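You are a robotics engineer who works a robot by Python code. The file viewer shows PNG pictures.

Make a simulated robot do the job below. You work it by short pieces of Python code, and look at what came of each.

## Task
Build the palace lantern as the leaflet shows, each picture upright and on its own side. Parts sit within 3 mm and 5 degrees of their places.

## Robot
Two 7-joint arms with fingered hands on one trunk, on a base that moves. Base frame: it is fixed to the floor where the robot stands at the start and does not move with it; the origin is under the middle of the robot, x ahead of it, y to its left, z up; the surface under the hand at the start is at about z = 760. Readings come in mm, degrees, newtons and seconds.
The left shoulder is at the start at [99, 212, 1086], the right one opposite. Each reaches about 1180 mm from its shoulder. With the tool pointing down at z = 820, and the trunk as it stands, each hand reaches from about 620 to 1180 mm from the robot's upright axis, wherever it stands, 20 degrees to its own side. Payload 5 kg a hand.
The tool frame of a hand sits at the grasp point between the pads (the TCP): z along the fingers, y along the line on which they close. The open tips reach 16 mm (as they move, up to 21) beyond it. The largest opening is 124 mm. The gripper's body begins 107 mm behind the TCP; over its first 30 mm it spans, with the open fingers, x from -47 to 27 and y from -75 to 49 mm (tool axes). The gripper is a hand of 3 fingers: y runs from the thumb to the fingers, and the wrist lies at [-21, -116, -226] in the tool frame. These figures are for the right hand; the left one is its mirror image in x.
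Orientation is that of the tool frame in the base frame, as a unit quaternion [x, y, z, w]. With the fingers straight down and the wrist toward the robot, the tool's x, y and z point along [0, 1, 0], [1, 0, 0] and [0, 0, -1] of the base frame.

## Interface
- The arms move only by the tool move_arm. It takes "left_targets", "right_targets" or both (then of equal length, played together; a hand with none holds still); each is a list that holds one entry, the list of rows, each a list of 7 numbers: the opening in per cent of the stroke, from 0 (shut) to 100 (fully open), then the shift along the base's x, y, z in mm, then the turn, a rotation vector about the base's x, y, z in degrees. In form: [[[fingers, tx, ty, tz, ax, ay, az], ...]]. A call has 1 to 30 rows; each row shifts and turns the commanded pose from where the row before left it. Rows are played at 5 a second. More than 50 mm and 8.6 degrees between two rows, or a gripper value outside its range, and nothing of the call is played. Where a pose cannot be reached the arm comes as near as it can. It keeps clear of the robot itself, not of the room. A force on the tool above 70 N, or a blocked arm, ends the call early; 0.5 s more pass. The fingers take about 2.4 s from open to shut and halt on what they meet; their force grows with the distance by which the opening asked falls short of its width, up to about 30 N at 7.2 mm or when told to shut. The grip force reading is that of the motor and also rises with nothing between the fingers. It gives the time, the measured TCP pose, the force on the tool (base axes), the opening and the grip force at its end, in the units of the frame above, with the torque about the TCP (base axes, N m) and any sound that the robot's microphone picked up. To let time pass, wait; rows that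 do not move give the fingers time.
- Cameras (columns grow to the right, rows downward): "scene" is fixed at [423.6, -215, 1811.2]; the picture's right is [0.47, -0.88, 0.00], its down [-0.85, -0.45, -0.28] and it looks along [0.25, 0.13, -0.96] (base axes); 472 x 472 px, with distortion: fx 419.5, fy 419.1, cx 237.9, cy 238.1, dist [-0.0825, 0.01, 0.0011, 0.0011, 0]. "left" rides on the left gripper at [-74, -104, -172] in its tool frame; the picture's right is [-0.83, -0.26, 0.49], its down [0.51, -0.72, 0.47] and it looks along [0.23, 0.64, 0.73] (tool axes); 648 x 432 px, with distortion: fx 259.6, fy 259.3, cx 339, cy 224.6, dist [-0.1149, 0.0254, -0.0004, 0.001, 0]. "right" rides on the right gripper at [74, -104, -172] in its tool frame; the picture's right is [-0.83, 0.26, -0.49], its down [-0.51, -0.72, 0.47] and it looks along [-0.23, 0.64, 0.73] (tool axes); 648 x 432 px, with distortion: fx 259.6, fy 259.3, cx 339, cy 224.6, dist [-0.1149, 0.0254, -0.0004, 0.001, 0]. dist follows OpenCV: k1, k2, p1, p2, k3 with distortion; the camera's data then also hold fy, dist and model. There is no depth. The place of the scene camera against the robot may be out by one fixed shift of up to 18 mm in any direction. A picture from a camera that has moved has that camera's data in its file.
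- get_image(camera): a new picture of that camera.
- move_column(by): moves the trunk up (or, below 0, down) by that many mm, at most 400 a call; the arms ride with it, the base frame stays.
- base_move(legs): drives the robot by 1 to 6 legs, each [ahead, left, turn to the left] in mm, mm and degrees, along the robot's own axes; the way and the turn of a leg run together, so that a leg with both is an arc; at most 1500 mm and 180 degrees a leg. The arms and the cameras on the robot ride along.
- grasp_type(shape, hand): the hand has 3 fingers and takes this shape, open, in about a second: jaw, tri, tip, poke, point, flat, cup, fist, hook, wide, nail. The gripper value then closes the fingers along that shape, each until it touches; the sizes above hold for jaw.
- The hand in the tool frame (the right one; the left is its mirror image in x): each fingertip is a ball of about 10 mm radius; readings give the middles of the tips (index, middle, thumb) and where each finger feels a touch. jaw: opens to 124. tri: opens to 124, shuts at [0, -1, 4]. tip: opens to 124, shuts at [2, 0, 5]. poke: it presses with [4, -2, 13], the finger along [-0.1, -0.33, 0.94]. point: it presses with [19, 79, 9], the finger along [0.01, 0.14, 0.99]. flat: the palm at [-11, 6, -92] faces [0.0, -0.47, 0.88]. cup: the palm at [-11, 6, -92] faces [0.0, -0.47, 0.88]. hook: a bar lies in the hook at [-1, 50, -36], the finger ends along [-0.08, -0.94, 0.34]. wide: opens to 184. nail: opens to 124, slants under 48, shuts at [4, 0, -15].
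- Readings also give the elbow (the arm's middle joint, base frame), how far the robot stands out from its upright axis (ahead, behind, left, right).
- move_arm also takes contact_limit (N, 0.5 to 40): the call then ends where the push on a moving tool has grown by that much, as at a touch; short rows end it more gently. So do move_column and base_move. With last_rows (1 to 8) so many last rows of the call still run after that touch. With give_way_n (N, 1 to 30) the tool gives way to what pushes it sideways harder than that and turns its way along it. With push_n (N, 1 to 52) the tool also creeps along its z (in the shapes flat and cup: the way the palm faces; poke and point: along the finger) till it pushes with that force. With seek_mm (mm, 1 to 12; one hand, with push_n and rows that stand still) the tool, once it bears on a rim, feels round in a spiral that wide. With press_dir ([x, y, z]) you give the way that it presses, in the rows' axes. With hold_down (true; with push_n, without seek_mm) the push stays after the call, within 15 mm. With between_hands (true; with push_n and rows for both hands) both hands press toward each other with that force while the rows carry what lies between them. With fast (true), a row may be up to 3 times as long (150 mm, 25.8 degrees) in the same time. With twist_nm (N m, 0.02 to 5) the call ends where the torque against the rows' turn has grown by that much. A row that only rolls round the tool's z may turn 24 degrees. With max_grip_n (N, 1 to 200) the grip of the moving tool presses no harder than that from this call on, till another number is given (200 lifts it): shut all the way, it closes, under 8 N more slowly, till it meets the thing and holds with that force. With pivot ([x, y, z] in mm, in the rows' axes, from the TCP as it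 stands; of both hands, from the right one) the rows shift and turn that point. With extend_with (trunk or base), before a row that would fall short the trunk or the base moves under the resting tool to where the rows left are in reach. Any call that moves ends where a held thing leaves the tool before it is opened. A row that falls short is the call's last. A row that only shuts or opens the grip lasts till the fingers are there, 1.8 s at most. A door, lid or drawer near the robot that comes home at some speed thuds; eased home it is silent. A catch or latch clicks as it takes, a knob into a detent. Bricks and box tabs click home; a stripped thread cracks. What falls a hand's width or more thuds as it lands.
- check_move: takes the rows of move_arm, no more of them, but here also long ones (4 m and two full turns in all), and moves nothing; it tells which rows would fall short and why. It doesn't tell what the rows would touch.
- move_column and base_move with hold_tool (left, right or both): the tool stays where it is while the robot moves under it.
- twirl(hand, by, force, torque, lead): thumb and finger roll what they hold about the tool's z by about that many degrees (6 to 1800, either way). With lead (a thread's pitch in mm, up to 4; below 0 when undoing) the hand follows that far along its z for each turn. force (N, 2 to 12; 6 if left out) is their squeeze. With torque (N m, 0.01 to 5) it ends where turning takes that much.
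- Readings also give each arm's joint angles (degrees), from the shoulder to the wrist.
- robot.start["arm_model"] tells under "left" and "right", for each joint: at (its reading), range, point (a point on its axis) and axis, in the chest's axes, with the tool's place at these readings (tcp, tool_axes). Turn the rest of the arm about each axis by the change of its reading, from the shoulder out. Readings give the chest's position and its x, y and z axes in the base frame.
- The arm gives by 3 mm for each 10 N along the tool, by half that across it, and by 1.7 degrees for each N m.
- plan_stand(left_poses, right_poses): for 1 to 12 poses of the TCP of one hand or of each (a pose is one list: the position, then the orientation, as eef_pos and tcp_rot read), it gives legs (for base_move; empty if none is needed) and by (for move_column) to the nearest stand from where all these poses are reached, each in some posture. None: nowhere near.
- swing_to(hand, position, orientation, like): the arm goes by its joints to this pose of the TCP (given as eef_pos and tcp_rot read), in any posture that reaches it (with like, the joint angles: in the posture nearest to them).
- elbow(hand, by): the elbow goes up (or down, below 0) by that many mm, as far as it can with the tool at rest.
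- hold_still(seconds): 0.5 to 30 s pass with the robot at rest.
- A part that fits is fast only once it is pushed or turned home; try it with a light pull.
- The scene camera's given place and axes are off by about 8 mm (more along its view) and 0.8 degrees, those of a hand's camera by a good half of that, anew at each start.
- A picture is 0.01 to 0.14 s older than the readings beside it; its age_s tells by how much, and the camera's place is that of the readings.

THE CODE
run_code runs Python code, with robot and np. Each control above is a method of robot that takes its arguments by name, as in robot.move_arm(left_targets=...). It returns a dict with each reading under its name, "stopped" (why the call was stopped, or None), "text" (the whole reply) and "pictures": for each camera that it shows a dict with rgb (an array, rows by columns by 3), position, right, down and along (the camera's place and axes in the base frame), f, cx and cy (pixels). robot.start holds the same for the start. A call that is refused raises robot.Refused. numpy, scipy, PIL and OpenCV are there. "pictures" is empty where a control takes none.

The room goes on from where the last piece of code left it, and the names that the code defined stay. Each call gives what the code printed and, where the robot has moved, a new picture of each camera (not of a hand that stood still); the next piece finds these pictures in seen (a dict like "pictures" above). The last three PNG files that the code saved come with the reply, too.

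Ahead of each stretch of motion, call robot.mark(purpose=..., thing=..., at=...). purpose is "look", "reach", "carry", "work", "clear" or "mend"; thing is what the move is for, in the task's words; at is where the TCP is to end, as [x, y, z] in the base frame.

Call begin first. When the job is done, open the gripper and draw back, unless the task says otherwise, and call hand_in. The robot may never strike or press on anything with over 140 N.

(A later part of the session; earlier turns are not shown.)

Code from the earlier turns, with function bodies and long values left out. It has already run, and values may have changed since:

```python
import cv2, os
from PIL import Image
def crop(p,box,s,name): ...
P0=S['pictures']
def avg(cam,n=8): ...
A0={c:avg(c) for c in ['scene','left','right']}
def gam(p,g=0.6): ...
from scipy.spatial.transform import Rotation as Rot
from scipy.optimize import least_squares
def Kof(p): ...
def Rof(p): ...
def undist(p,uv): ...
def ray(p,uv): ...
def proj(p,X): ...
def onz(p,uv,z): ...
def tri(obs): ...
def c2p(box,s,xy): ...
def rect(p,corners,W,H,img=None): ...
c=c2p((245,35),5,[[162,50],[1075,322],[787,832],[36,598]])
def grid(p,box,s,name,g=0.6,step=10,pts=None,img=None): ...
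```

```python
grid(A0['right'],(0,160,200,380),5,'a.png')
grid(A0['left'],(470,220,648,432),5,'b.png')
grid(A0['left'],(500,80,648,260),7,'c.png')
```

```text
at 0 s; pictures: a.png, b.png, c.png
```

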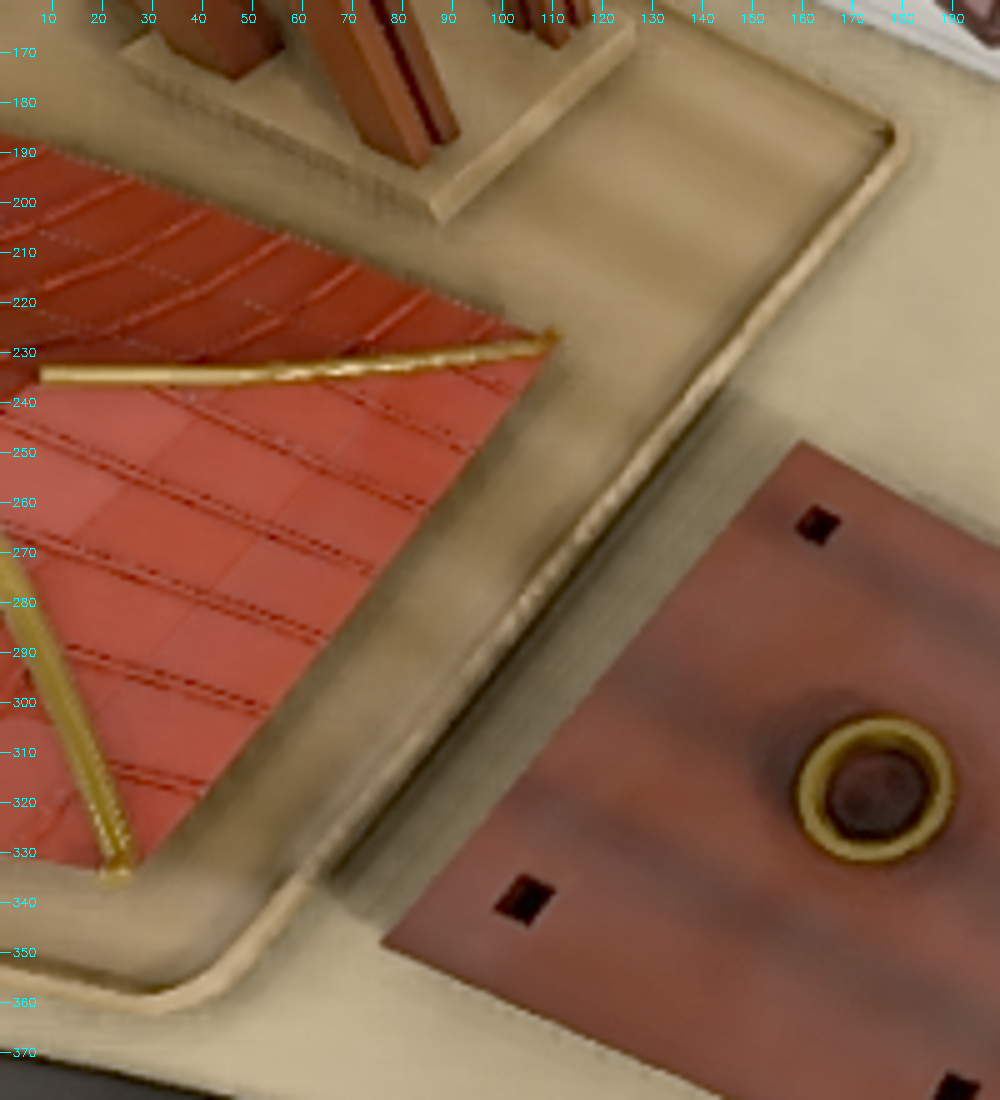

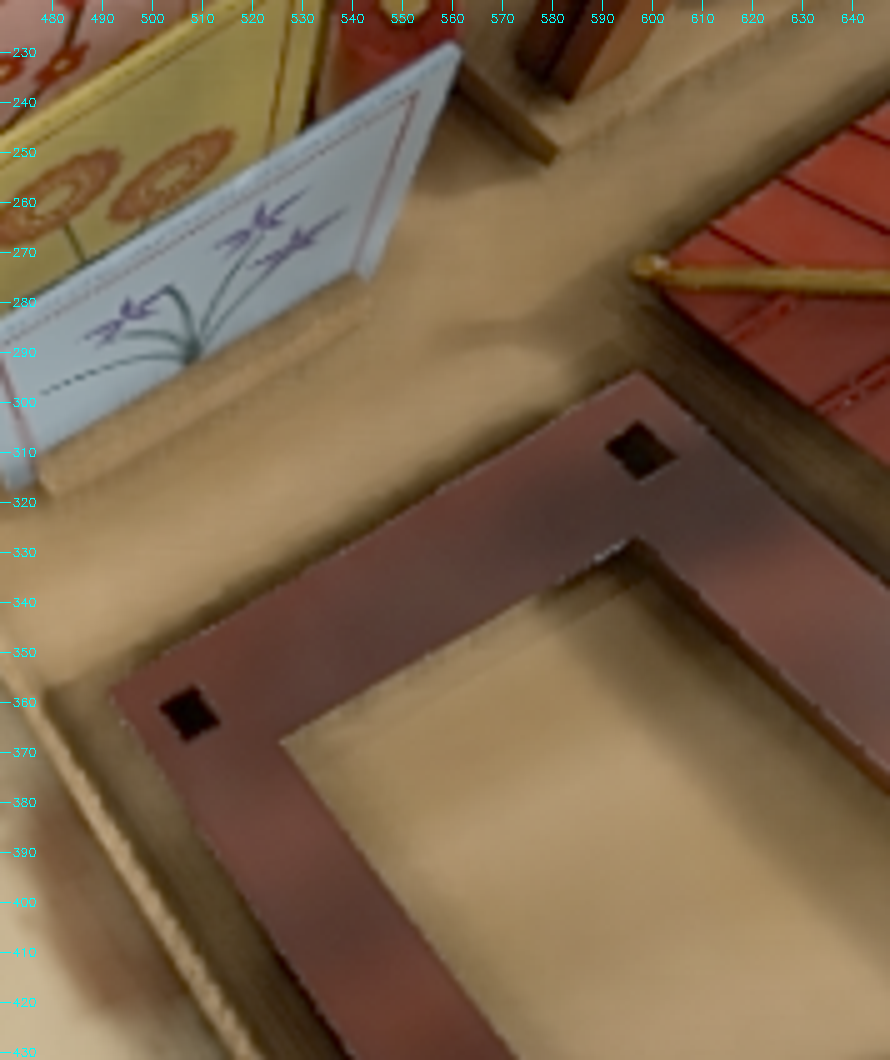

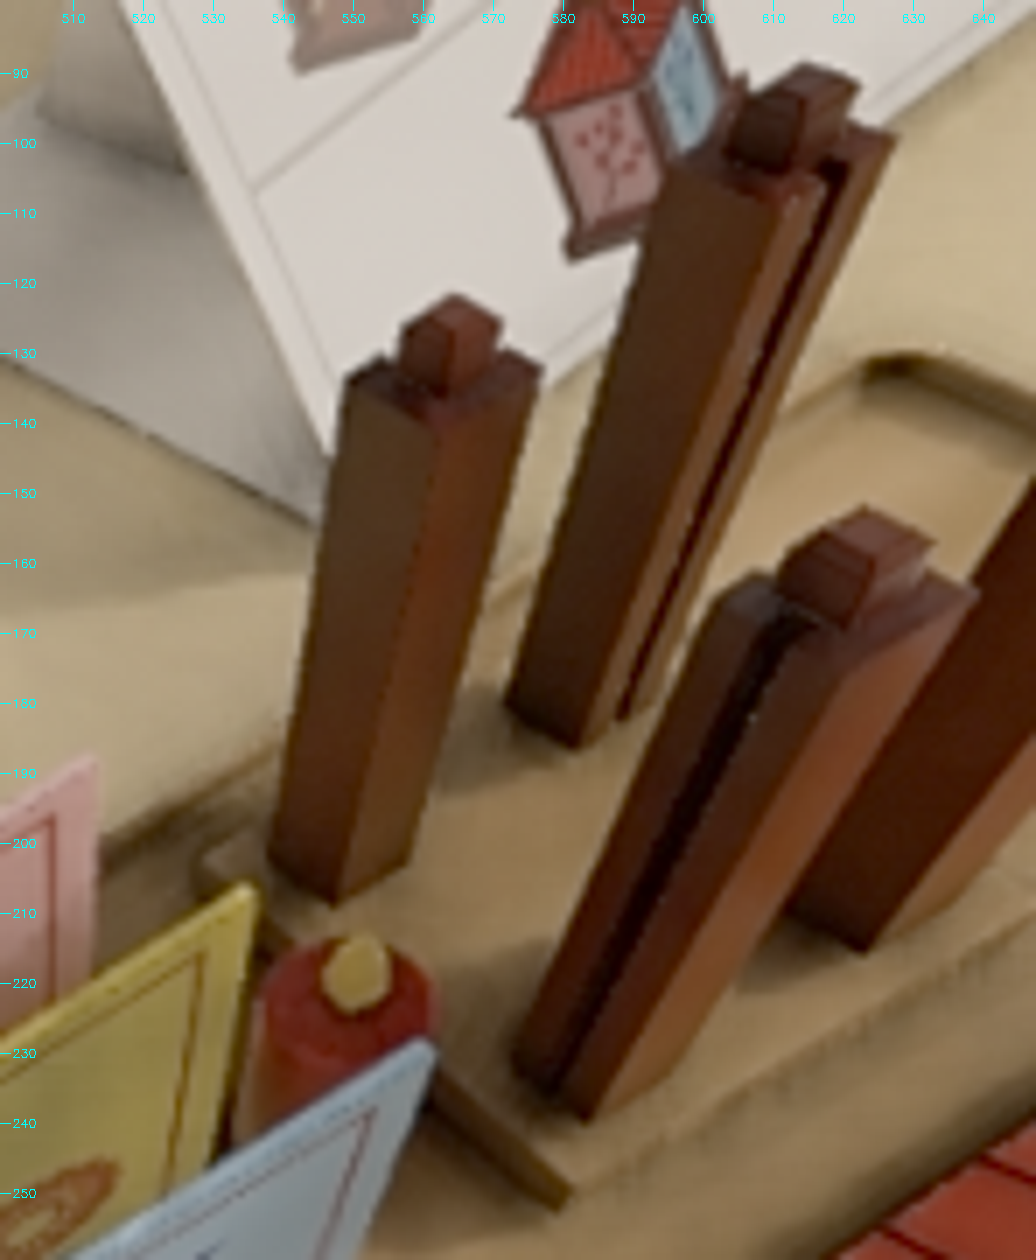

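```python
def blob(p,uv,r=5,ch=0):
    a=(p['f32'] if 'f32' in p else p['rgb'].astype(float))[...,ch]
    u,v=uv
    for it in range(3):
        u0,v0=int(round(u)),int(round(v)); w=a[v0-r:v0+r+1,u0-r:u0+r+1]
        yy,xx=np.mgrid[-r:r+1,-r:r+1]
        bg=np.median(np.r_[w[0],w[-1],w[:,0],w[:,-1]]); lo=w.min()
        m=np.clip((bg-w)/(bg-lo)*1.6-0.4,0,1)
        u=u0+(m*xx).sum()/m.sum(); v=v0+(m*yy).sum()/m.sum()
    return np.array([u,v])
sa=lambda x,y:c2p((110,90),9,(x,y)); sb=lambda x,y:c2p((80,170),7,(x,y)); sc=lambda x,y:c2p((235,220),9,(x,y))
r1=lambda x,y:c2p((0,40),7,(x,y)); r2=lambda x,y:c2p((60,230),5.5,(x,y)); r3=lambda x,y:c2p((0,160),5,(x,y)); r4=lambda x,y:c2p((135,0),4.5,(x,y))
l1=lambda x,y:c2p((400,75),4.5,(x,y)); l2=lambda x,y:c2p((470,220),5,(x,y)); l3=lambda x,y:c2p((500,80),7,(x,y)); s4=lambda x,y:c2p((245,35),5,(x,y))
Sc,Rc,Lc=A0['scene'],A0['right'],A0['left']
F={
'hBL':{'scene':blob(Sc,sc(444,217)),'right':blob(Rc,r2(569,192),7)},
'hBR':{'scene':blob(Sc,sc(871,435)),'right':blob(Rc,r2(952,395),7)},
'hFL':{'scene':blob(Sc,sc(230,633)),'right':blob(Rc,r2(247,604),8)},
'hFR':{'scene':blob(Sc,sc(667,861)),'right':blob(Rc,r2(720,820),7)},
'cBL':{'scene':sc(409,114),'right':r2(552,97)},
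'cBR':{'scene':sc(978,404),'right':r2(1049,367)},
'cFL':{'scene':sc(116,666),'right':r2(87,653)},
'cFR':{'scene':sc(702,984),'right':r2(752,942)},
'ring':{'scene':sc(559,526),'right':r2(633,482)},
'fBL':{'scene':blob(Sc,sb(291,120),4),'left':blob(Lc,l2(190,713),8)},
'fBR':{'scene':blob(Sc,sb(605,246),4),'left':blob(Lc,l2(641,451),8)},
'rBL':{'scene':sb(726,203),'left':l2(648,266)},
'rBR':{'scene':sb(1168,361),'right':r3(551,338)},
'rFR':{'scene':sb(1008,803),'right':r3(117,874)},
'flame':{'scene':sa(721,648),'left':l3(357,970)},
'tBL':{'scene':sa(912,398),'left':l3(455,316),'right':r1(305,173)},
'tBR':{'scene':sa(1135,486),'left':l3(818,82),'right':r1(640,358)},
'tFL':{'scene':sa(805,612),'left':l3(882,532)},
'tFR':{'scene':sa(1026,700),'right':r1(340,510)},
'gTL':{'scene':sa(266,103),'left':l1(56,668)},
'gTR':{'scene':sa(664,262),'left':l1(422,434),},
'pTL':{'scene':sa(210,211),'left':l1(119,759)},
'pTR':{'scene':sa(617,369),'left':l1(512,508)},
'yTL':{'scene':sa(149,315),'left':l1(189,855)},
'yTR':{'scene':sa(558,474),'left':l1(612,591)},
'bTL':{'scene':sa(88,426),'left':l1(268,968)},
'bTR':{'scene':sa(499,586),'left':l1(726,691)},
'stFR':{'scene':sa(1072,1015),'right':r1(610,1125)},
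'stFL':{'left':l3(572,1192),'right':r1(168,915)},
'bBLfoot':{'left':l3(577,751),'scene':sa(1085,762),'right':r1(710,878)},
'lfBL':{'scene':s4(36,598),'right':r4(42,682),'left':l3(332,470)},
'lfBR':{'scene':s4(787,832),'right':r4(832,1022)},
'lfTR':{'scene':s4(1075,322),'right':r4(1124,517)},
}
del F['lfBL']['left']
for k,o in F.items():
    X,e=tri([(A0[c],uv) for c,uv in o.items()]); print(k,X,np.round(e,1))
```

```text
hBL [ 743.6  -183.83  716.16] [4.3 4.3]
hBR [ 770.92 -335.86  619.95] [5. 5.]
hFL [ 594.66 -188.86  754.94] [6.5 6.5]
hFR [ 590.89 -323.9   795.5 ] [6.7 6.7]
cBL [ 768.66 -159.61  719.44] [3.5 3.5]
cBR [ 857.85 -383.14  440.27] [2. 2.]
cFL [ 571.13 -165.15  757.11] [6.8 6.8]
cFR [ 567.11 -345.8   795.05] [6.2 6.2]
ring [ 666.56 -256.86  750.22] [6.4 6.4]
fBL [663.51 255.63 805.62] [1.5 1.5]
fBR [675.34 128.89 796.35] [0.5 0.5]
rBL [711.25  97.46 800.14] [0.2 0.2]
rBR [754.32 -64.56 720.79] [2.8 2.8]
rFR [564.61 -99.19 747.11] [6.9 6.9]
flame [786.85 115.93 856.64] [2. 2.]
tBL [838.39  69.51 939.65] [9.8 5.1 8.9]
tBR [841.28   5.62 940.87] [10.3  4.9  9.3]
tFL [768.    68.37 953.8 ] [2.2 2.2]
tFR [789.99  19.74 909.55] [2.9 2.9]
gTL [832.68 272.1  945.98] [5.6 5.6]
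gTR [844.75 157.3  935.49] [5.3 5.3]
pTL [799.44 269.63 944.44] [4.2 4.2]
pTR [812.86 153.69 932.84] [4.6 4.6]
yTL [766.06 266.78 946.6 ] [2.6 2.6]
yTR [779.17 151.67 933.97] [3.8 3.8]
bTL [733.46 264.62 944.88] [0.8 0.8]
bTR [745.39 149.41 933.08] [2.9 2.9]
stFR [779.91   5.37 717.28] [4. 4.]
stFL [752.41  78.86 767.92] [1.1 1.1]
bBLfoot [832.14  16.3  777.14] [ 4.8 12.4 10.5]
lfBL [953.01  21.58 699.62] [2.3 2.3]
lfBR [1024.12 -432.9   705.41] [6.6 6.6]
lfTR [1165.87 -403.66 1002.59] [4.6 4.6]
at 0 s; pictures: none, as the robot has not moved
```

```python
CAL={'scene':np.zeros(6),'left':np.zeros(6),'right':np.zeros(6)}
def cal(p,cam,x=None):
    x=CAL[cam] if x is None else x
    q=dict(p); R=Rof(p)  # rows: cam axes in base
    q['position']=np.array(p['position'])+x[:3]@R
    R2=(R.T@Rot.from_rotvec(np.radians(x[3:])).as_matrix()).T
    q['right'],q['down'],q['along']=R2; return q
VIEWS={'scene':('scene',Sc),'right':('right',Rc),'left':('left',Lc)}
SIG={k:0.6 for k in F}
for k in ['hBL','hBR','hFL','hFR','fBL','fBR']: SIG[k]=0.2
for k in ['bBLfoot','stFR','stFL','tFL','tFR','tBL','tBR']: SIG[k]=1.0
F['fFL']={'scene':blob(Sc,sb(129,430),4)};F['fFR']={'scene':blob(Sc,sb(452,563),4)};SIG['fFL']=SIG['fFR']=0.2
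F['rFL']={'scene':sb(540,637)};SIG['rFL']=0.6
del F['bBLfoot']
LEVEL=[['hBL','hBR','hFL','hFR','cBL','cBR','cFL','cFR'],['fBL','fBR','fFL','fFR'],['rBL','rBR','rFR','rFL'],['tBL','tBR','tFL','tFR'],['gTL','gTR','pTL','pTR','yTL','yTR','bTL','bTR'],['stFR','stFL'],['lfBL','lfBR']]
def sq(P,n):
    a,b,c,d=[P[k][:2] for k in n]  # BL,BR,FR,FL
    J=lambda v:np.array([v[1],-v[0]])
    return list((J(b-a)-(c-b)))+list(a+c-b-d)
def extra0(P):
    r=[]
    for g in LEVEL:
        z=np.array([P[k][2] for k in g]); r+=list((z-z.mean())/0.3)
    for n in [['hBL','hBR','hFR','hFL'],['cBL','cBR','cFR','cFL'],['fBL','fBR','fFR','fFL'],['rBL','rBR','rFR','rFL']]:
        r+=list(np.array(sq(P,n))/0.1)
    r.append((np.linalg.norm(P['hBL']-P['hBR'])-np.linalg.norm(P['fBL']-P['fBR']))/0.1)
    r+=list((P['ring'][:2]-(P['hBL'][:2]+P['hFR'][:2])/2)/0.1)
    r.append((P['lfBL'][2]-762)/8)
    return r
PTS={}
def BA(extra,verbose=True):
    global CAL,PTS
    names=list(F); X0=[]
    for k in names:
        if k in PTS: X0.append(PTS[k]); continue
        o=F[k]; vs=list(o)
        if len(o)>1 and not set(vs)=={'scene','right'}: X0.append(tri([(cal(VIEWS[v][1],VIEWS[v][0]),o[v]) for v in vs])[0])
        else: X0.append(onz(cal(VIEWS[vs[0]][1],VIEWS[vs[0]][0]),o[vs[0]],780)[0])
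    x0=np.r_[CAL['scene'],CAL['left'],CAL['right'],np.ravel(X0)]
    byv={v:[(i,k) for i,k in enumerate(names) if v in F[k]] for v in VIEWS}
    def res(x,det=False):
        C={'scene':x[:6],'left':x[6:12],'right':x[12:18]}; X=x[18:].reshape(-1,3); P=dict(zip(names,X)); r=[];D={}
        for v,l in byv.items():
            if not l: continue
            cam,p=VIEWS[v]; uv=proj(cal(p,cam,C[cam]),X[[i for i,k in l]])
            e=uv-np.array([F[k][v] for i,k in l]); r+=list((e/np.array([SIG.get(k,0.5) for i,k in l])[:,None]).ravel())
            for (i,k),ee in zip(l,e): D[(k,v)]=ee
        r+=list(C['scene']/[10,10,12,.6,.6,.6])+list(C['left']/[3,3,3.5,.35,.35,.35])+list(C['right']/[3,3,3.5,.35,.35,.35])
        r+=extra(P)
        return (D,P,C) if det else np.array(r)
    s=least_squares(res,x0,loss='soft_l1',f_scale=2)
    D,PTS,CAL=res(s.x,True)
    cov=np.linalg.inv(s.jac.T@s.jac); sd=np.sqrt(np.diag(cov))
    print('cost',s.cost,len(s.fun),len(x0))
    for i,c in enumerate(CAL): print(c,CAL[c],sd[6*i:6*i+6])
    if verbose:
        for i,k in enumerate(names): print(k,PTS[k],'sd',sd[18+3*i:21+3*i].round(1),{v:D[(k,v)].round(1).tolist() for v in F[k]})
BA(extra0)
```

```text
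cost 22.626759907045216 208 123
scene [-6.92  1.72  7.65 -0.48  0.8   0.14] [5.04 5.18 5.4  0.29 0.27 0.23]
left [ 1.86  1.1   2.52 -0.25 -0.1  -0.01] [2.92 2.61 3.09 0.29 0.31 0.25]
right [ 2.08 -2.24 -3.88  0.12 -0.07  0.21] [2.92 2.78 3.04 0.25 0.25 0.23]
hBL [ 722.15 -196.93  782.47] sd [3.3 3.  4.7] {'scene': [0.1, -0.1], 'right': [-0.1, 0.1]}
hBR [ 721.35 -329.26  782.42] sd [3.4 3.6 4.7] {'scene': [0.0, -0.1], 'right': [0.1, -0.0]}
hFL [ 589.85 -196.14  782.48] sd [3.1 3.  4.7] {'scene': [-0.1, -0.0], 'right': [0.0, 0.0]}
hFR [ 589.04 -328.46  782.51] sd [3.2 3.6 4.7] {'scene': [-0.2, 0.2], 'right': [0.0, -0.1]}
cBL [ 745.65 -174.54  782.49] sd [3.4 3.1 4.7] {'scene': [0.0, -0.1], 'right': [-0.1, 0.4]}
cBR [ 743.83 -352.82  782.47] sd [3.6 3.8 4.7] {'scene': [0.2, 0.1], 'right': [0.1, 0.0]}
cFL [ 567.36 -172.73  782.46] sd [3.1 3.  4.7] {'scene': [-0.1, 0.1], 'right': [-0.2, -0.2]}
cFR [ 565.54 -351.01  782.46] sd [3.3 3.8 4.7] {'scene': [0.4, -0.4], 'right': [-0.1, -0.0]}
ring [ 655.59 -262.69  795.05] sd [3.2 3.3 6. ] {'scene': [0.1, 0.0], 'right': [0.3, 0.0]}
fBL [665.07 254.1  771.77] sd [3.3 3.6 5. ] {'scene': [-0.0, 0.0], 'left': [0.2, -0.1]}
fBR [676.59 122.26 771.77] sd [3.2 3.1 5. ] {'scene': [0.1, -0.4], 'left': [-0.1, 0.1]}
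rBL [713.17  89.92 775.37] sd [3.3 3.  4.9] {'scene': [0.3, -0.3], 'left': [0.1, 0.9]}
rBR [736.95 -86.05 775.34] sd [3.4 2.9 4.9] {'scene': [1.0, -0.7], 'right': [0.3, 0.2]}
rFR [ 560.97 -109.83  775.3 ] sd [3.1 2.9 4.9] {'scene': [-0.2, 0.3], 'right': [-0.3, -0.3]}
flame [791.35 108.9  833.83] sd [3.6 3.1 5. ] {'scene': [0.1, -0.3], 'left': [0.1, 0.1]}
tBL [837.25  66.95 939.13] sd [3.5 3.  3.7] {'scene': [0.1, -0.9], 'left': [0.4, 0.5], 'right': [0.2, -0.3]}
tBR [840.44   2.95 939.17] sd [3.5 2.9 3.7] {'scene': [0.4, -0.3], 'left': [0.2, 0.7], 'right': [0.2, -0.2]}
tFL [770.37  61.15 939.13] sd [3.3 2.9 3.7] {'scene': [0.1, -0.6], 'left': [0.2, 0.1]}
tFR [773.93  -1.17 939.13] sd [3.4 3.  3.7] {'scene': [0.4, -0.0], 'right': [-0.1, -0.1]}
gTL [844.27 271.9  914.16] sd [3.9 3.6 3.8] {'scene': [0.7, 0.8], 'left': [-0.4, 0.1]}
gTR [850.49 151.21 914.15] sd [3.8 3.1 3.8] {'scene': [0.2, 0.8], 'left': [-0.3, -0.1]}
pTL [808.63 269.5  914.13] sd [3.6 3.5 3.8] {'scene': [0.0, 0.3], 'left': [-0.1, -0.1]}
pTR [816.36 148.2  914.09] sd [3.6 3.1 3.8] {'scene': [-0.6, 0.5], 'left': [-0.1, -0.4]}
yTL [774.78 266.85 914.14] sd [3.4 3.4 3.8] {'scene': [0.3, 0.1], 'left': [-0.1, 0.1]}
yTR [782.38 145.73 914.11] sd [3.4 3.  3.8] {'scene': [-0.4, 0.5], 'left': [-0.1, -0.3]}
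bTL [740.19 264.42 914.12] sd [3.3 3.4 3.8] {'scene': [0.2, -0.6], 'left': [0.1, 0.2]}
bTR [747.49 143.6  914.1 ] sd [3.2 3.  3.8] {'scene': [-0.6, 0.2], 'left': [0.0, -0.3]}
stFR [759.72 -20.74 771.4 ] sd [3.8 3.3 5.3] {'scene': [0.5, 0.2], 'right': [-0.3, -0.2]}
stFL [752.32  82.64 771.41] sd [3.6 3.2 5.2] {'left': [-0.3, -0.4], 'right': [-0.2, 0.6]}
lfBL [918.5   -6.64 757.25] sd [4.7 3.7 5.8] {'scene': [-0.1, 0.2], 'right': [0.1, -0.2]}
lfBR [ 987.54 -427.84  757.25] sd [5.6 4.7 5.8] {'scene': [-0.2, -0.0], 'right': [0.2, 0.0]}
lfTR [1138.63 -403.45 1020.57] sd [6.6 4.4 4.8] {'scene': [-0.1, -0.0], 'right': [0.1, 0.0]}
fFL [533.26 242.58 771.8 ] sd [3.2 3.6 5. ] {'scene': [0.0, 0.1]}
fFR [544.77 110.74 771.76] sd [3.1 3.  5. ] {'scene': [-0.3, 0.1]}
rFL [537.2   66.14 775.34] sd [3.2 3.  4.9] {'scene': [0.5, -0.1]}
at 0 s; pictures: none, as the robot has not moved
```

```python
R0=Rot.from_matrix(np.array([[0,1,0],[1,0,0],[0,0,-1]],float).T)
def Ry(yaw): return Rot.from_euler('z',yaw,degrees=True)*R0
ST=robot.start
def cur(h): return np.array(ST[h+'_eef_pos'],float),Rot.from_quat(ST[h+'_tcp_rot'])
def yawof(R):
    y=R.as_matrix()[:,1]; return np.degrees(np.arctan2(y[1],y[0]))
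def chk(h,wps,show=True):
    p,R=cur(h); y0=yawof(R); rows=[]
    for q,y in wps:
        q=np.array(q,float); rows.append([50,*(q-p),0,0,y-y0]); p=q;y0=y
    r=robot.check_move(**{h+'_targets':[[[float(v) for v in row] for row in rows]]})
    if show: print(h,wps[-1],r['text'])
    return r
r=chk('left',[((791,109,1000),0),((791,109,812),0),((791,109,1030),0),((655,-263,1000),-45),((655,-263,840),-45)])
print({k:v for k,v in r.items() if k not in('text',)})
r=chk('right',[((744,205,1050),45),((744,205,900),45)])
r=chk('right',[((744,205,1050),0),((744,205,900),0)])
```

```text
left ((655, -263, 840), -45) every row is in reach
left fingertips at the last pose, as now bent (base frame): [[698.0, -319.0, 838.0], [716.0, -302.0, 837.0], [604.0, -212.0, 840.0]]
{'stopped': None, 'every row is in reach': '', 'left fingertips at the last pose, as now bent (base frame)': [[698.0, -319.0, 838.0], [716.0, -302.0, 837.0], [604.0, -212.0, 840.0]], 'pictures': {}}
right ((744, 205, 900), 45) right hand would fall short: row 1, 2 (row 1: joint 2 at its end (1 is at the shoulder); short by 156.0 mm and 11.0 degrees; another posture of the arm reaches the last pose; with extend_with the robot looks for a place from which the rows are in reach)
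right fingertips at the last pose, as now bent (base frame): [[788.0, 261.0, 897.0], [806.0, 245.0, 896.0], [693.0, 154.0, 899.0]]
right ((744, 205, 900), 0) right hand would fall short: row 1, 2 (row 1: joint 2 at its end (1 is at the shoulder); short by 206.0 mm and 0.0 degrees; another posture of the arm reaches the last pose; with extend_with the robot looks for a place from which the rows are in reach)
right fingertips at the last pose, as now bent (base frame): [[815.0, 214.0, 897.0], [816.0, 189.0, 896.0], [672.0, 205.0, 899.0]]
at 0 s; pictures: scene
```

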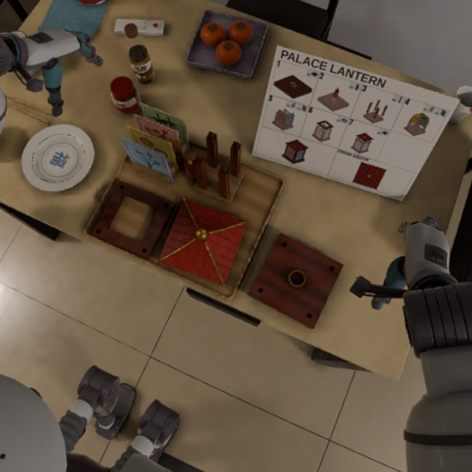

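```python
def ok(h,wps):
    r=chk(h,wps,False); t=r['text']; 
    return 'ok' if 'every row is in reach' in t else ('alt' if 'another posture of the arm reaches' in t else 'no')
for nm,q in [('panel',(778,206,902)),('post',(800,30,915)),('Lfront',(589,-262,920)),('Lback',(722,-263,920)),('Lleft',(655,-196,920)),('Lright',(655,-329,920)),('frame',(660,187,770)),('roof',(637,-10,840))]:
    for h in ['left','right']:
        out=[]
        for y in range(-180,181,30):
            out.append(f"{y}:{ok(h,[((q[0],q[1],q[2]+150),y),(q,y)])}")
        print(nm,h,' '.join(out))
```

```text
panel left -180:ok -150:ok -120:ok -90:ok -60:ok -30:ok 0:ok 30:ok 60:ok 90:ok 120:ok 150:alt 180:alt
panel right -180:alt -150:no -120:no -90:no -60:no -30:alt 0:alt 30:alt 60:alt 90:alt 120:alt 150:alt 180:alt
post left -180:ok -150:ok -120:ok -90:ok -60:ok -30:ok 0:ok 30:ok 60:ok 90:ok 120:ok 150:alt 180:alt
post right -180:alt -150:alt -120:alt -90:alt -60:alt -30:alt 0:alt 30:alt 60:alt 90:alt 120:alt 150:alt 180:alt
Lfront left -180:ok -150:ok -120:ok -90:ok -60:ok -30:ok 0:ok 30:ok 60:alt 90:alt 120:no 150:no 180:alt
Lfront right -180:alt -150:alt -120:alt -90:ok -60:ok -30:ok 0:ok 30:ok 60:ok 90:ok 120:ok 150:ok 180:ok
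Lback left -180:alt -150:ok -120:ok -90:ok -60:ok -30:ok 0:ok 30:alt 60:no 90:no 120:no 150:no 180:alt
Lback right -180:alt -150:alt -120:alt -90:ok -60:ok -30:ok 0:ok 30:ok 60:ok 90:ok 120:ok 150:ok 180:ok
Lleft left -180:ok -150:ok -120:ok -90:ok -60:ok -30:ok 0:ok 30:ok 60:alt 90:alt 120:alt 150:alt 180:alt
Lleft right -180:alt -150:alt -120:alt -90:ok -60:ok -30:ok 0:ok 30:ok 60:ok 90:ok 120:ok 150:ok 180:ok
Lright left -180:no -150:ok -120:ok -90:ok -60:ok -30:ok 0:alt 30:alt 60:no 90:no 120:no 150:no 180:no
Lright right -180:alt -150:alt -120:ok -90:ok -60:ok -30:ok 0:ok 30:ok 60:ok 90:ok 120:ok 150:ok 180:ok
frame left -180:ok -150:ok -120:ok -90:ok -60:ok -30:ok 0:ok 30:ok 60:ok 90:ok 120:alt 150:alt 180:alt
frame right -180:alt -150:alt -120:alt -90:alt -60:alt -30:alt 0:alt 30:alt 60:alt 90:alt 120:alt 150:alt 180:alt
roof left -180:ok -150:ok -120:ok -90:ok -60:ok -30:ok 0:ok 30:ok 60:ok 90:ok 120:alt 150:alt 180:alt
roof right -180:alt -150:alt -120:alt -90:alt -60:alt -30:alt 0:ok 30:ok 60:ok 90:ok 120:ok 150:alt 180:alt
at 0 s; pictures: scene
```

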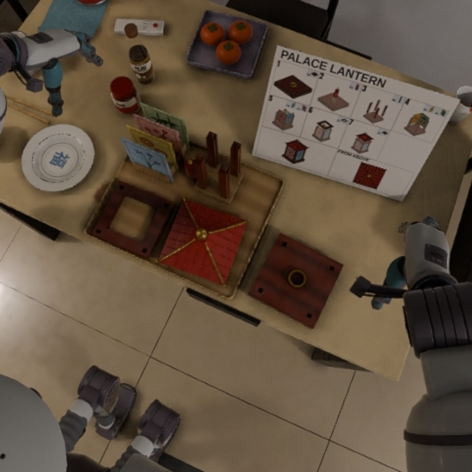

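```python
MOUNT={}
for h in ['left','right']:
    p,R=cur(h); c=P0[h]; MOUNT[h]=(R.inv().apply(c['position']-p), Rof(c)@R.as_matrix()); print(MOUNT[h])
def vcam(h,p,R):
    q=dict(P0[h]); t,M=MOUNT[h]; q['position']=np.array(p)+R.apply(t); q['right'],q['down'],q['along']=M@R.as_matrix().T; return cal(q,h)
pts=[PTS[k] for k in ['hBL','hBR','hFL','hFR']]; pts=np.array(pts); 
for p,y in [((715,-545,850),60),((720,-545,850),50),((700,-545,850),70),((740,-530,850),45),((760,-520,850),55)]:
    c=vcam('right',p,Ry(y)); print(p,y,c['position']); print(proj(c,pts).round().tolist(),proj(c,pts+[0,0,150]).round().tolist(),proj(c,[[655,-263,1080],[791,109,930]]).round().tolist())
    print(ok('right',[(p,y)]))
print(onz(cal(Sc,'scene'),[[398,381],[0,205],[460,85],[230,0],[420,300]],758))
```

```text
(array([ -72.8 , -103.96, -173.94]), array([[-0.83, -0.26,  0.49],
       [ 0.51, -0.72,  0.47],
       [ 0.23,  0.64,  0.73]]))
(array([  72.9, -103.6, -172.5]), array([[-0.83,  0.26, -0.49],
       [-0.51, -0.72,  0.47],
       [-0.23,  0.64,  0.73]]))
(715, -545, 850) 60 [ 599.63 -598.4  1027.41]
[[284.0, 90.0], [291.0, 147.0], [199.0, 63.0], [188.0, 123.0]] [[324.0, -3.0], [344.0, 47.0], [216.0, -64.0], [204.0, -17.0]] [[358.0, -415.0], [329.0, -43.0]]
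ok
(720, -545, 850) 50 [ 597.11 -577.56 1027.41]
[[244.0, 79.0], [261.0, 142.0], [146.0, 59.0], [145.0, 131.0]] [[277.0, -28.0], [307.0, 31.0], [129.0, -112.0], [134.0, -34.0]] [[181.0, -1237.0], [273.0, -82.0]]
ok
(700, -545, 850) 70 [ 595.66 -617.62 1027.41]
[[324.0, 107.0], [324.0, 158.0], [251.0, 74.0], [234.0, 125.0]] [[372.0, 26.0], [385.0, 70.0], [284.0, -29.0], [269.0, 5.0]] [[425.0, -197.0], [380.0, -7.0]]
ok
(740, -530, 850) 45 [ 614.74 -551.72 1027.41]
[[213.0, 80.0], [235.0, 149.0], [98.0, 64.0], [103.0, 150.0]] [[237.0, -42.0], [274.0, 27.0], [-2.0, -198.0], [34.0, -57.0]] [[-993.0, -6020.0], [231.0, -111.0]]
ok
(760, -520, 850) 55 [ 640.42 -563.14 1027.41]
[[239.0, 87.0], [247.0, 153.0], [136.0, 62.0], [121.0, 137.0]] [[271.0, -24.0], [291.0, 36.0], [108.0, -121.0], [82.0, -50.0]] [[-1.0, -2155.0], [285.0, -71.0]]
ok
[[ 550.03 -592.65  758.  ]
 [ 470.29  529.46  758.  ]
 [1428.37 -454.81  758.  ]
 [1376.25  304.46  758.  ]
 [ 758.7  -568.61  758.  ]]
at 0 s; pictures: scene
```

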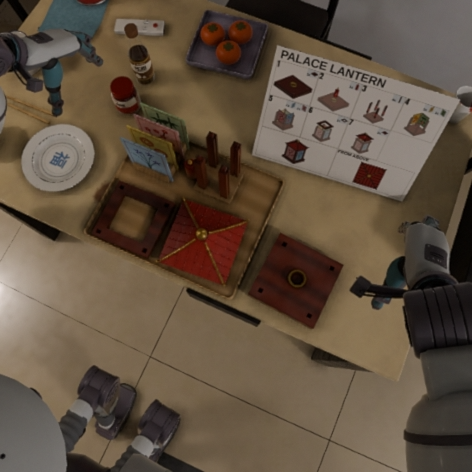

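```python
def Ryp(yaw,pitch=0,roll=0): return Rot.from_euler('z',yaw,degrees=True)*Rot.from_euler('y',-pitch,degrees=True)*Rot.from_euler('x',roll,degrees=True)*R0
def chkR(h,wps):
    p,R=cur(h); rows=[]
    for q,Q in wps:
        q=np.array(q,float); rows.append([50,*(q-p),*np.degrees((Q*R.inv()).as_rotvec())]); p=q;R=Q
    r=robot.check_move(**{h+'_targets':[[[float(v) for v in row] for row in rows]]}); return r['text']
for p,y,pi in [((762,-518,933),55,30),((770,-520,940),50,30),((750,-520,940),60,30),((760,-520,950),55,35),((780,-510,950),45,30)]:
    c=vcam('right',p,Ryp(y,pi)); print(p,y,pi,c['position']); print(proj(c,pts).round().tolist(),proj(c,pts+[0,0,150]).round().tolist(),proj(c,[[655,-263,1080],[791,109,930]]).round().tolist())
    print(chkR('right',[(p,Ryp(y,pi))]))
# overlay of post / panel / candle model
def box_edges(c,yaw,hx,hy,z0,z1):
    Rz=Rot.from_euler('z',yaw,degrees=True); v=[np.array([c[0],c[1],0])+Rz.apply([sx*hx,sy*hy,0]) for sx,sy in [(1,1),(1,-1),(-1,-1),(-1,1)]]
    E=[]
    for i in range(4):
        a,b=v[i],v[(i+1)%4]
        E+=[(a+[0,0,z0],b+[0,0,z0]),(a+[0,0,z1],b+[0,0,z1]),(a+[0,0,z0],a+[0,0,z1])]
    return E
def circ(c,r,z,n=24):
    t=np.linspace(0,2*np.pi,n+1); P=np.c_[c[0]+r*np.cos(t),c[1]+r*np.sin(t),np.full(n+1,z)]; return [(P[i],P[i+1]) for i in range(n)]
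def over(p,cam,box,s,E,name,g=0.6,pts=None):
    a=grid(p,box,s,name,g,step=10 if s>=4 else 20,pts=pts); q=cal(p,cam)
    for A,B in E:
        X=np.linspace(A,B,6); uv=(proj(q,X)-np.array(box[:2])+0.5)*s-0.5
        if np.abs(uv).max()>1e4: continue
        cv2.polylines(a,[np.round(uv*16).astype(np.int32)],False,(0,255,0),1,cv2.LINE_AA,4)
    Image.fromarray(a).save(name); return a
E=[]
for k in ['tBL','tBR','tFL','tFR']:
    E+=box_edges(PTS[k],4,11,11,771.4,929)+box_edges(PTS[k],4,4.5,4.5,929,939)
E+=circ(PTS['flame'],13,823)+circ(PTS['flame'],13,763)
over(Lc,'left',(500,80,648,260),7,E,'a.png'); over(Rc,'right',(0,40,150,220),7,E,'b.png'); over(Sc,'scene',(170,120,250,210),12,E,'c.png');
```

```text
(762, -518, 933) 55 30 [ 599.52 -622.4  1034.68]
[[185.0, 202.0], [194.0, 254.0], [92.0, 179.0], [74.0, 238.0]] [[220.0, 124.0], [238.0, 161.0], [121.0, 80.0], [106.0, 111.0]] [[231.0, -2.0], [224.0, 96.0]]
every row is in reach
right fingertips at the last pose, as now bent (base frame): [[791.0, -461.0, 966.0], [812.0, -474.0, 965.0], [727.0, -568.0, 896.0]]
(770, -520, 940) 50 30 [ 599.04 -609.84 1041.68]
[[161.0, 201.0], [174.0, 257.0], [57.0, 181.0], [39.0, 248.0]] [[195.0, 119.0], [217.0, 160.0], [80.0, 72.0], [65.0, 111.0]] [[201.0, -18.0], [199.0, 86.0]]
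every row is in reach
right fingertips at the last pose, as now bent (base frame): [[804.0, -466.0, 973.0], [824.0, -481.0, 972.0], [731.0, -567.0, 903.0]]
(750, -520, 940) 60 30 [ 597.24 -638.17 1041.68]
[[206.0, 209.0], [211.0, 258.0], [124.0, 186.0], [106.0, 238.0]] [[241.0, 138.0], [256.0, 173.0], [154.0, 98.0], [140.0, 126.0]] [[254.0, 25.0], [247.0, 111.0]]
every row is in reach
right fingertips at the last pose, as now bent (base frame): [[774.0, -461.0, 973.0], [796.0, -472.0, 972.0], [719.0, -573.0, 903.0]]
(760, -520, 950) 55 35 [ 592.83 -631.1  1035.72]
[[174.0, 221.0], [183.0, 273.0], [81.0, 199.0], [61.0, 257.0]] [[210.0, 146.0], [229.0, 181.0], [114.0, 103.0], [101.0, 133.0]] [[224.0, 29.0], [214.0, 119.0]]
every row is in reach
right fingertips at the last pose, as now bent (base frame): [[787.0, -465.0, 988.0], [809.0, -479.0, 988.0], [727.0, -567.0, 908.0]]
(780, -510, 950) 45 30 [ 601.86 -584.6  1051.68]
[[135.0, 207.0], [153.0, 270.0], [7.0, 192.0], [-13.0, 276.0]] [[167.0, 119.0], [194.0, 168.0], [21.0, 65.0], [2.0, 120.0]] [[165.0, -35.0], [170.0, 78.0]]
every row is in reach
right fingertips at the last pose, as now bent (base frame): [[819.0, -459.0, 983.0], [837.0, -476.0, 982.0], [737.0, -553.0, 913.0]]
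at 0 s; pictures: scene, a.png, b.png, c.png
```

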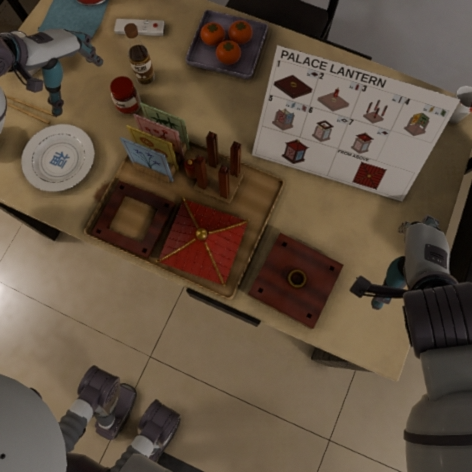

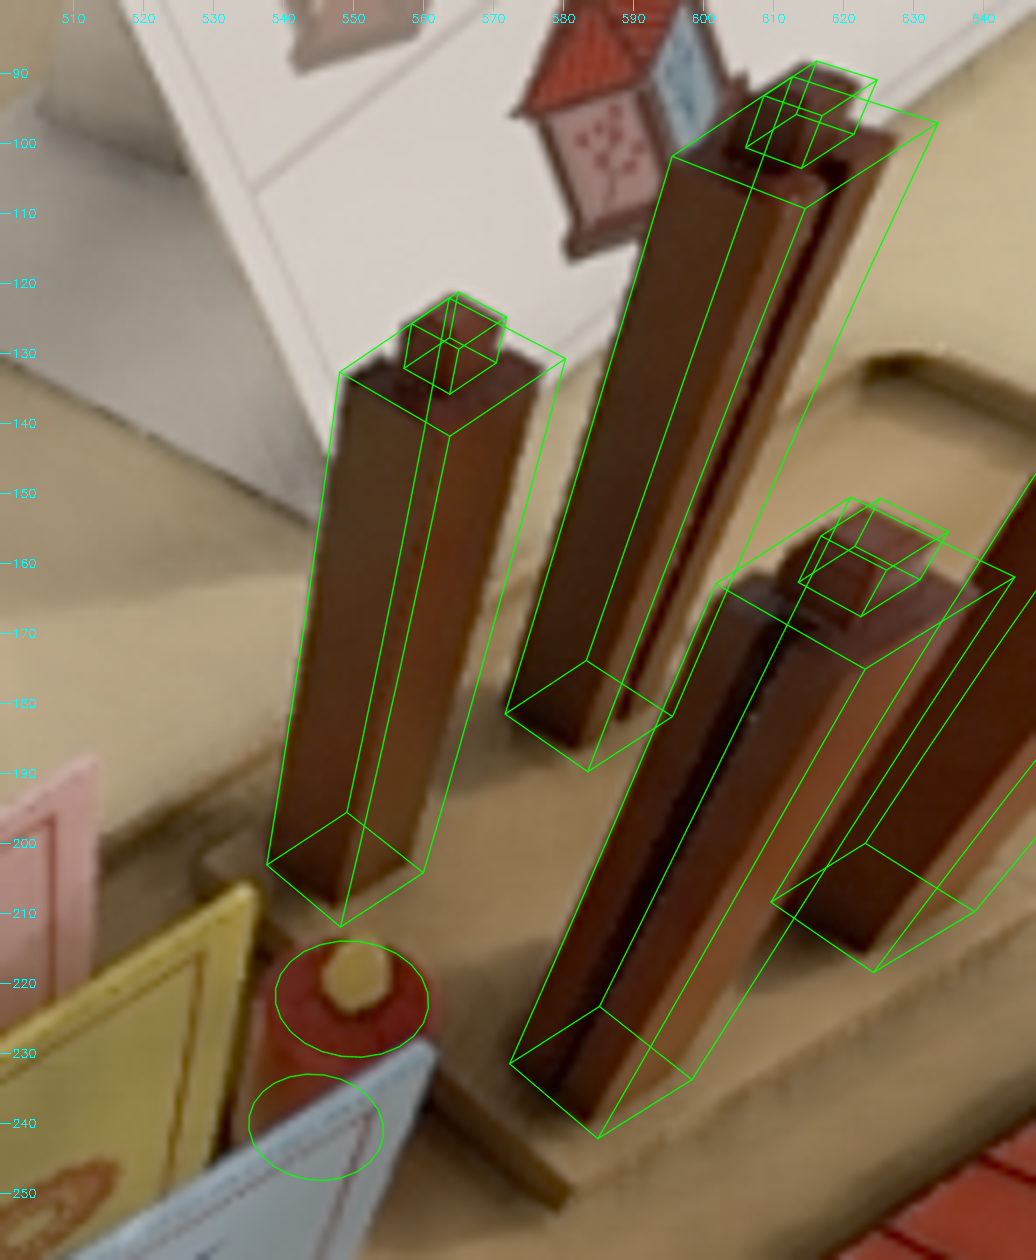

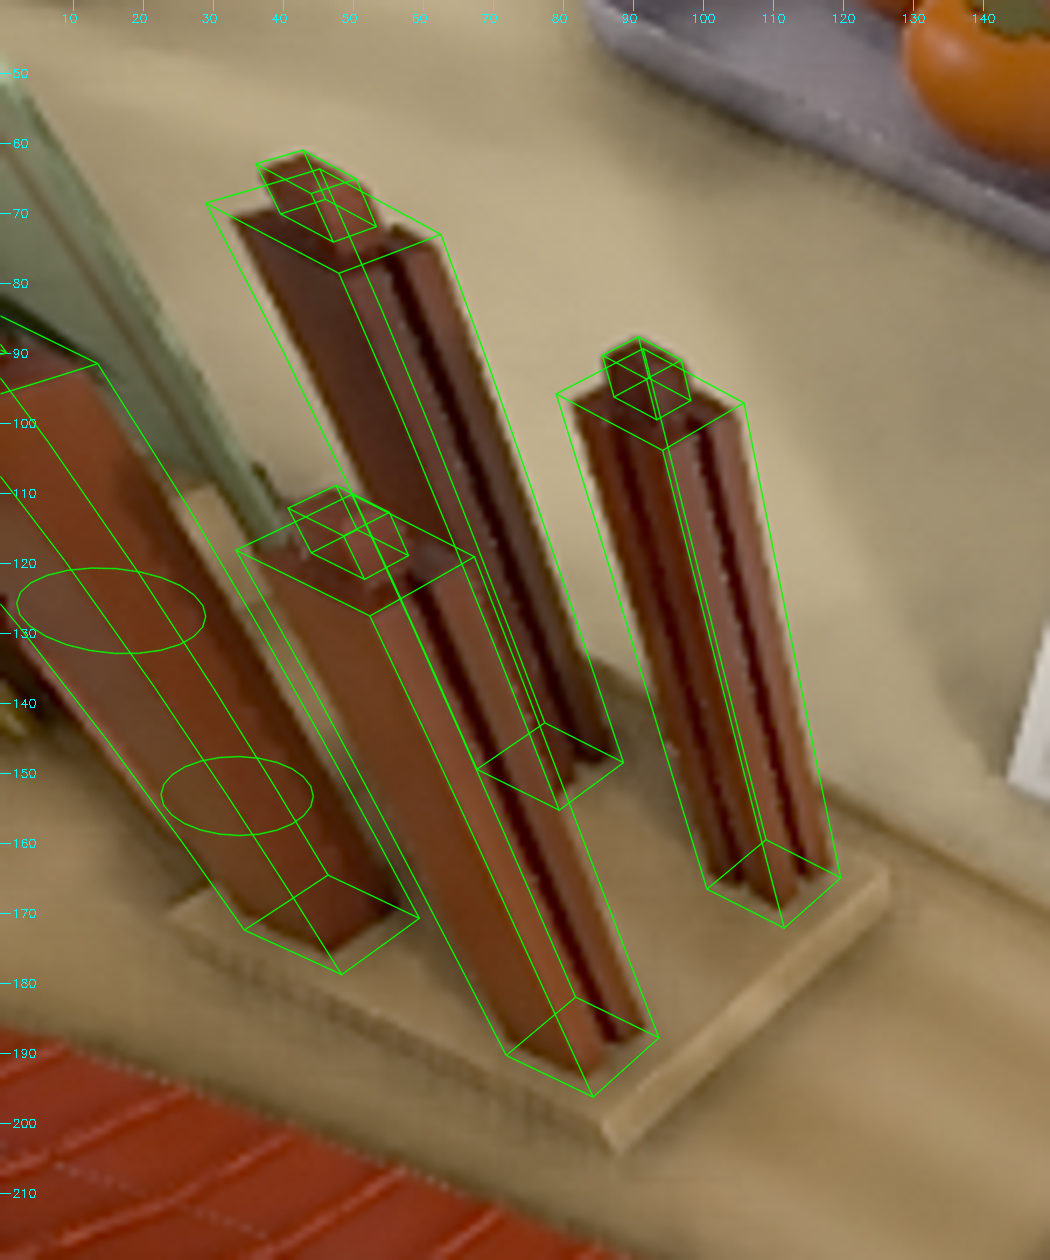

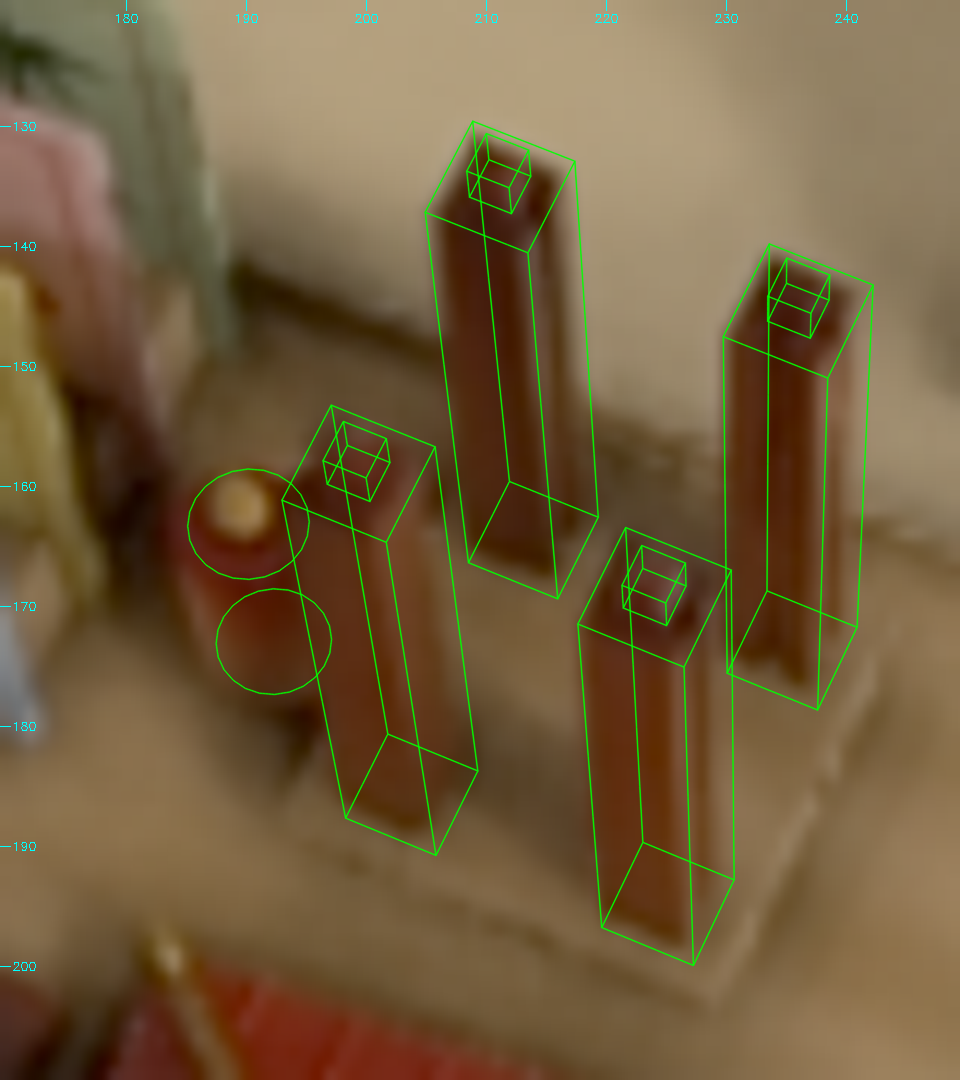

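```python
OPEN={'left':100.,'right':100.}
CMD={h:cur(h) for h in ['left','right']}
def upd(r):
    global ST
    if 'left_eef_pos' in r or 'right_eef_pos' in r:
        ST={**ST,**r}
    return r
def path_rows(p,R,wps,o0,o1=None,vmax=40.,wmax=7.,n=None,ospan=(0,1),blend=0):
    # wps: list of (pos,Rot); polyline with rounded corners, eased in and out
    P=[np.array(p,float)]+[np.array(w[0],float) for w in wps]; Q=[R]+[w[1] for w in wps]
    L=[max(np.linalg.norm(P[i+1]-P[i])/vmax,np.degrees((Q[i+1]*Q[i].inv()).magnitude())/wmax,1e-6) for i in range(len(wps))]
    cum=np.r_[0,np.cumsum(L)]; T=cum[-1]
    if n is None: n=max(1,int(np.ceil(T+(1.5 if T>2 else 0))))
    w=np.ones(n)
    if n>=5: w[0]=w[-1]=0.4; w[1]=w[-2]=0.85
    s=np.r_[0,np.cumsum(w)]/w.sum()*T
    def at(t):
        t=min(max(t,0),T); i=min(np.searchsorted(cum,t,side='right')-1,len(L)-1); f=(t-cum[i])/L[i]
        return P[i]+f*(P[i+1]-P[i]), Rot.from_rotvec(f*(Q[i+1]*Q[i].inv()).as_rotvec())*Q[i]
    rows=[];pp,RR=P[0],Q[0]; o1=o0 if o1 is None else o1
    for k in range(1,n+1):
        q,S_=at(s[k])
        b=min(blend,s[k],T-s[k])
        if b>0: q=np.mean([at(s[k]+d)[0] for d in np.linspace(-b,b,9)],0)
        f=np.clip((k/n-ospan[0])/max(ospan[1]-ospan[0],1e-6),0,1)
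        rows.append([float(v) for v in [o0+(o1-o0)*f,*(q-pp),*np.degrees((S_*RR.inv()).as_rotvec())]]); pp,RR=q,S_
    return rows
def brief(r,h='left'):
    p,R=cur(h); z=R.as_matrix()[:,2]
    print(h,'t',r.get('time_s'),'stop:',r['stopped'],'pos',p,'yaw %.2f'%yawof(R),'zaxis',np.degrees(z[:2]).round(2),'F',r.get(h+'_wrist_force'),'T',r.get(h+'_ft_torque'),'w',r.get(h+'_width'),'g',r.get(h+'_grip_force'))
    known=set(robot.start.keys())
    for k,v in r.items():
        if k not in known: print('   ',k,':',v)
    print('    tips',r.get(h+'_fingertips'),'elbow',r.get(h+'_elbow'),'J',r.get(h+'_joint angles'))
pR=np.array([750,-525,940.]);RRt=Ryp(58,30); pL=np.array([791,108,985.]);RL=Ry(4)
rr=path_rows(*cur('right'),[(pR,RRt)],100,100); rl=path_rows(*cur('left'),[(pL,RL)],100,40,n=len(rr))
print(len(rr),robot.check_move(left_targets=[rl],right_targets=[rr])['text'])
robot.mark(purpose='reach',thing='candle',at=pL.tolist())
r=upd(robot.move_arm(left_targets=[rl],right_targets=[rr])); OPEN['left']=40; CMD['left']=(pL,RL);CMD['right']=(pR,RRt)
print(r['text'])
```

```text
11 every row is in reach
left fingertips at the last pose, as now bent (base frame): [[862.0, 104.0, 982.0], [860.0, 129.0, 981.0], [719.0, 103.0, 985.0]]
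right fingertips at the last pose, as now bent (base frame): [[776.0, -466.0, 972.0], [798.0, -479.0, 972.0], [718.0, -577.0, 903.0]]
time_s: 2.8
left_eef_pos: [791.9, 107.4, 984.1]
left_tcp_rot: [0.683, 0.73, 0.0, -0.002]
left_wrist_force: [-0.6, -0.2, 0.3]
left_ft_torque: [-0.01, 0.01, 0.01]
left_width: 52.8
left_grip_force: 9.9
left_shape: jaw
left_fingertips: [[-8.4, 34.8, 4.9], [14.2, 34.4, 4.6], [-0.1, -37.5, 3.7]]
left_joint angles: [108.3, 34.0, -51.0, 108.5, 47.7, -105.0, 56.6]
left_elbow: [498.7, 455.3, 982.5]
right_eef_pos: [750.8, -525.7, 939.9]
right_tcp_rot: [0.265, 0.929, 0.248, 0.071]
right_wrist_force: [-0.6, -0.5, 0.6]
right_ft_torque: [0.01, 0.06, 0.01]
right_width: 123.6
right_grip_force: 0.0
right_shape: jaw
right_fingertips: [[8.9, 70.5, 3.2], [-16.3, 71.8, 5.2], [-0.3, -71.6, 1.8]]
right_joint angles: [-26.6, 101.6, 55.3, 79.5, 163.9, -58.9, -83.9]
right_elbow: [218.7, -675.5, 1124.1]
left joints allow a turn about the tool's z of: [220.0, -130.0]
right joints allow a turn about the tool's z of: [250.0, -110.0]
trunk travel left (down, up): [-275.0, 288.0]
robot x, y, heading: [-1.6, 1.4, -0.1]
stands out: [872.0, 297.0, 548.0, 810.0]
chest position: [82.7, -1.2, 1098.8]
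chest axes: [[0.8076, 0.0001, -0.5897], [0.0001, 1.0, 0.0002], [0.5897, -0.0002, 0.8076]]
at 3 s; pictures: scene, right, left
```

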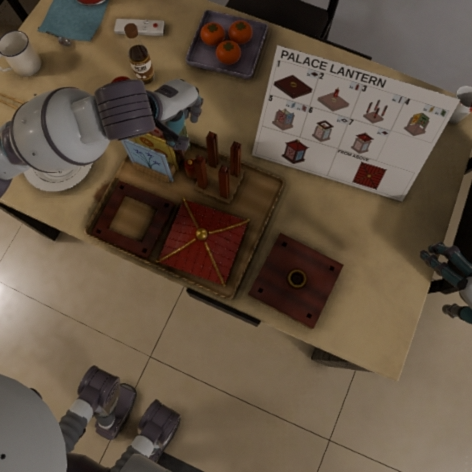

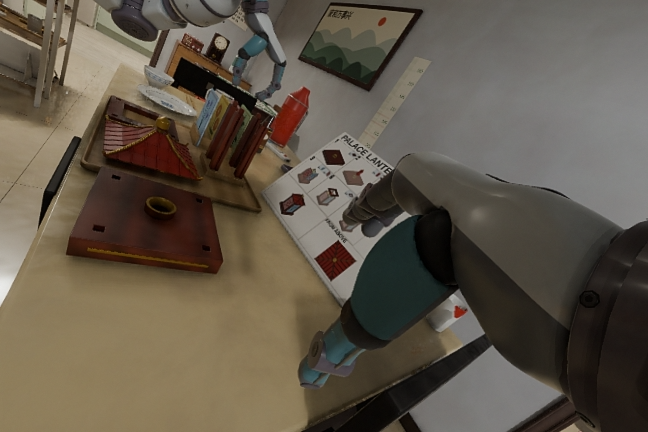

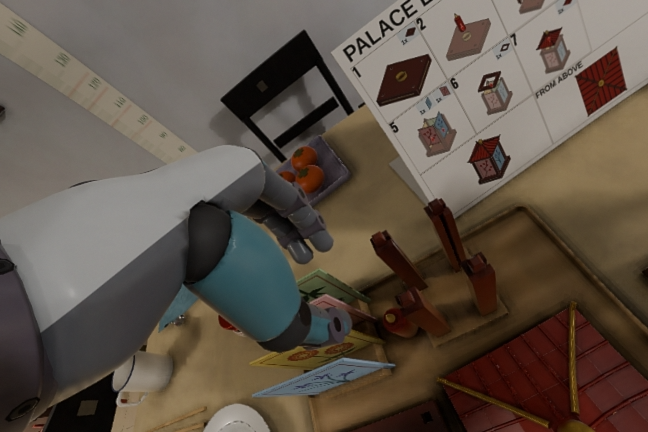

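```python
A1={c:avg(c) for c in ['scene','left','right']}
for h in ['left','right']:
    p,R=cur(h); c=A1[h]; print(h,R.inv().apply(c['position']-p),MOUNT[h][0], np.degrees(Rot.from_matrix(Rof(c)@R.as_matrix()@MOUNT[h][1].T).as_rotvec()))
allp=np.array(list(PTS.values()))
grid(A1['left'],(350,180,530,360),7,'a.png',pts=proj(cal(A1['left'],'left'),allp))
grid(A1['right'],(55,95,275,285),6,'b.png',pts=proj(cal(A1['right'],'right'),allp))
grid(A1['right'],(170,0,320,190),7,'c.png')
```

```text
left [ -72.29 -103.84 -172.13] [ -72.8  -103.96 -173.94] [-0.05  0.11  0.02]
right [  73.2  -103.55 -172.63] [  72.9 -103.6 -172.5] [ 0.   -0.05 -0.08]
at 3 s; pictures: a.png, b.png, c.png
```

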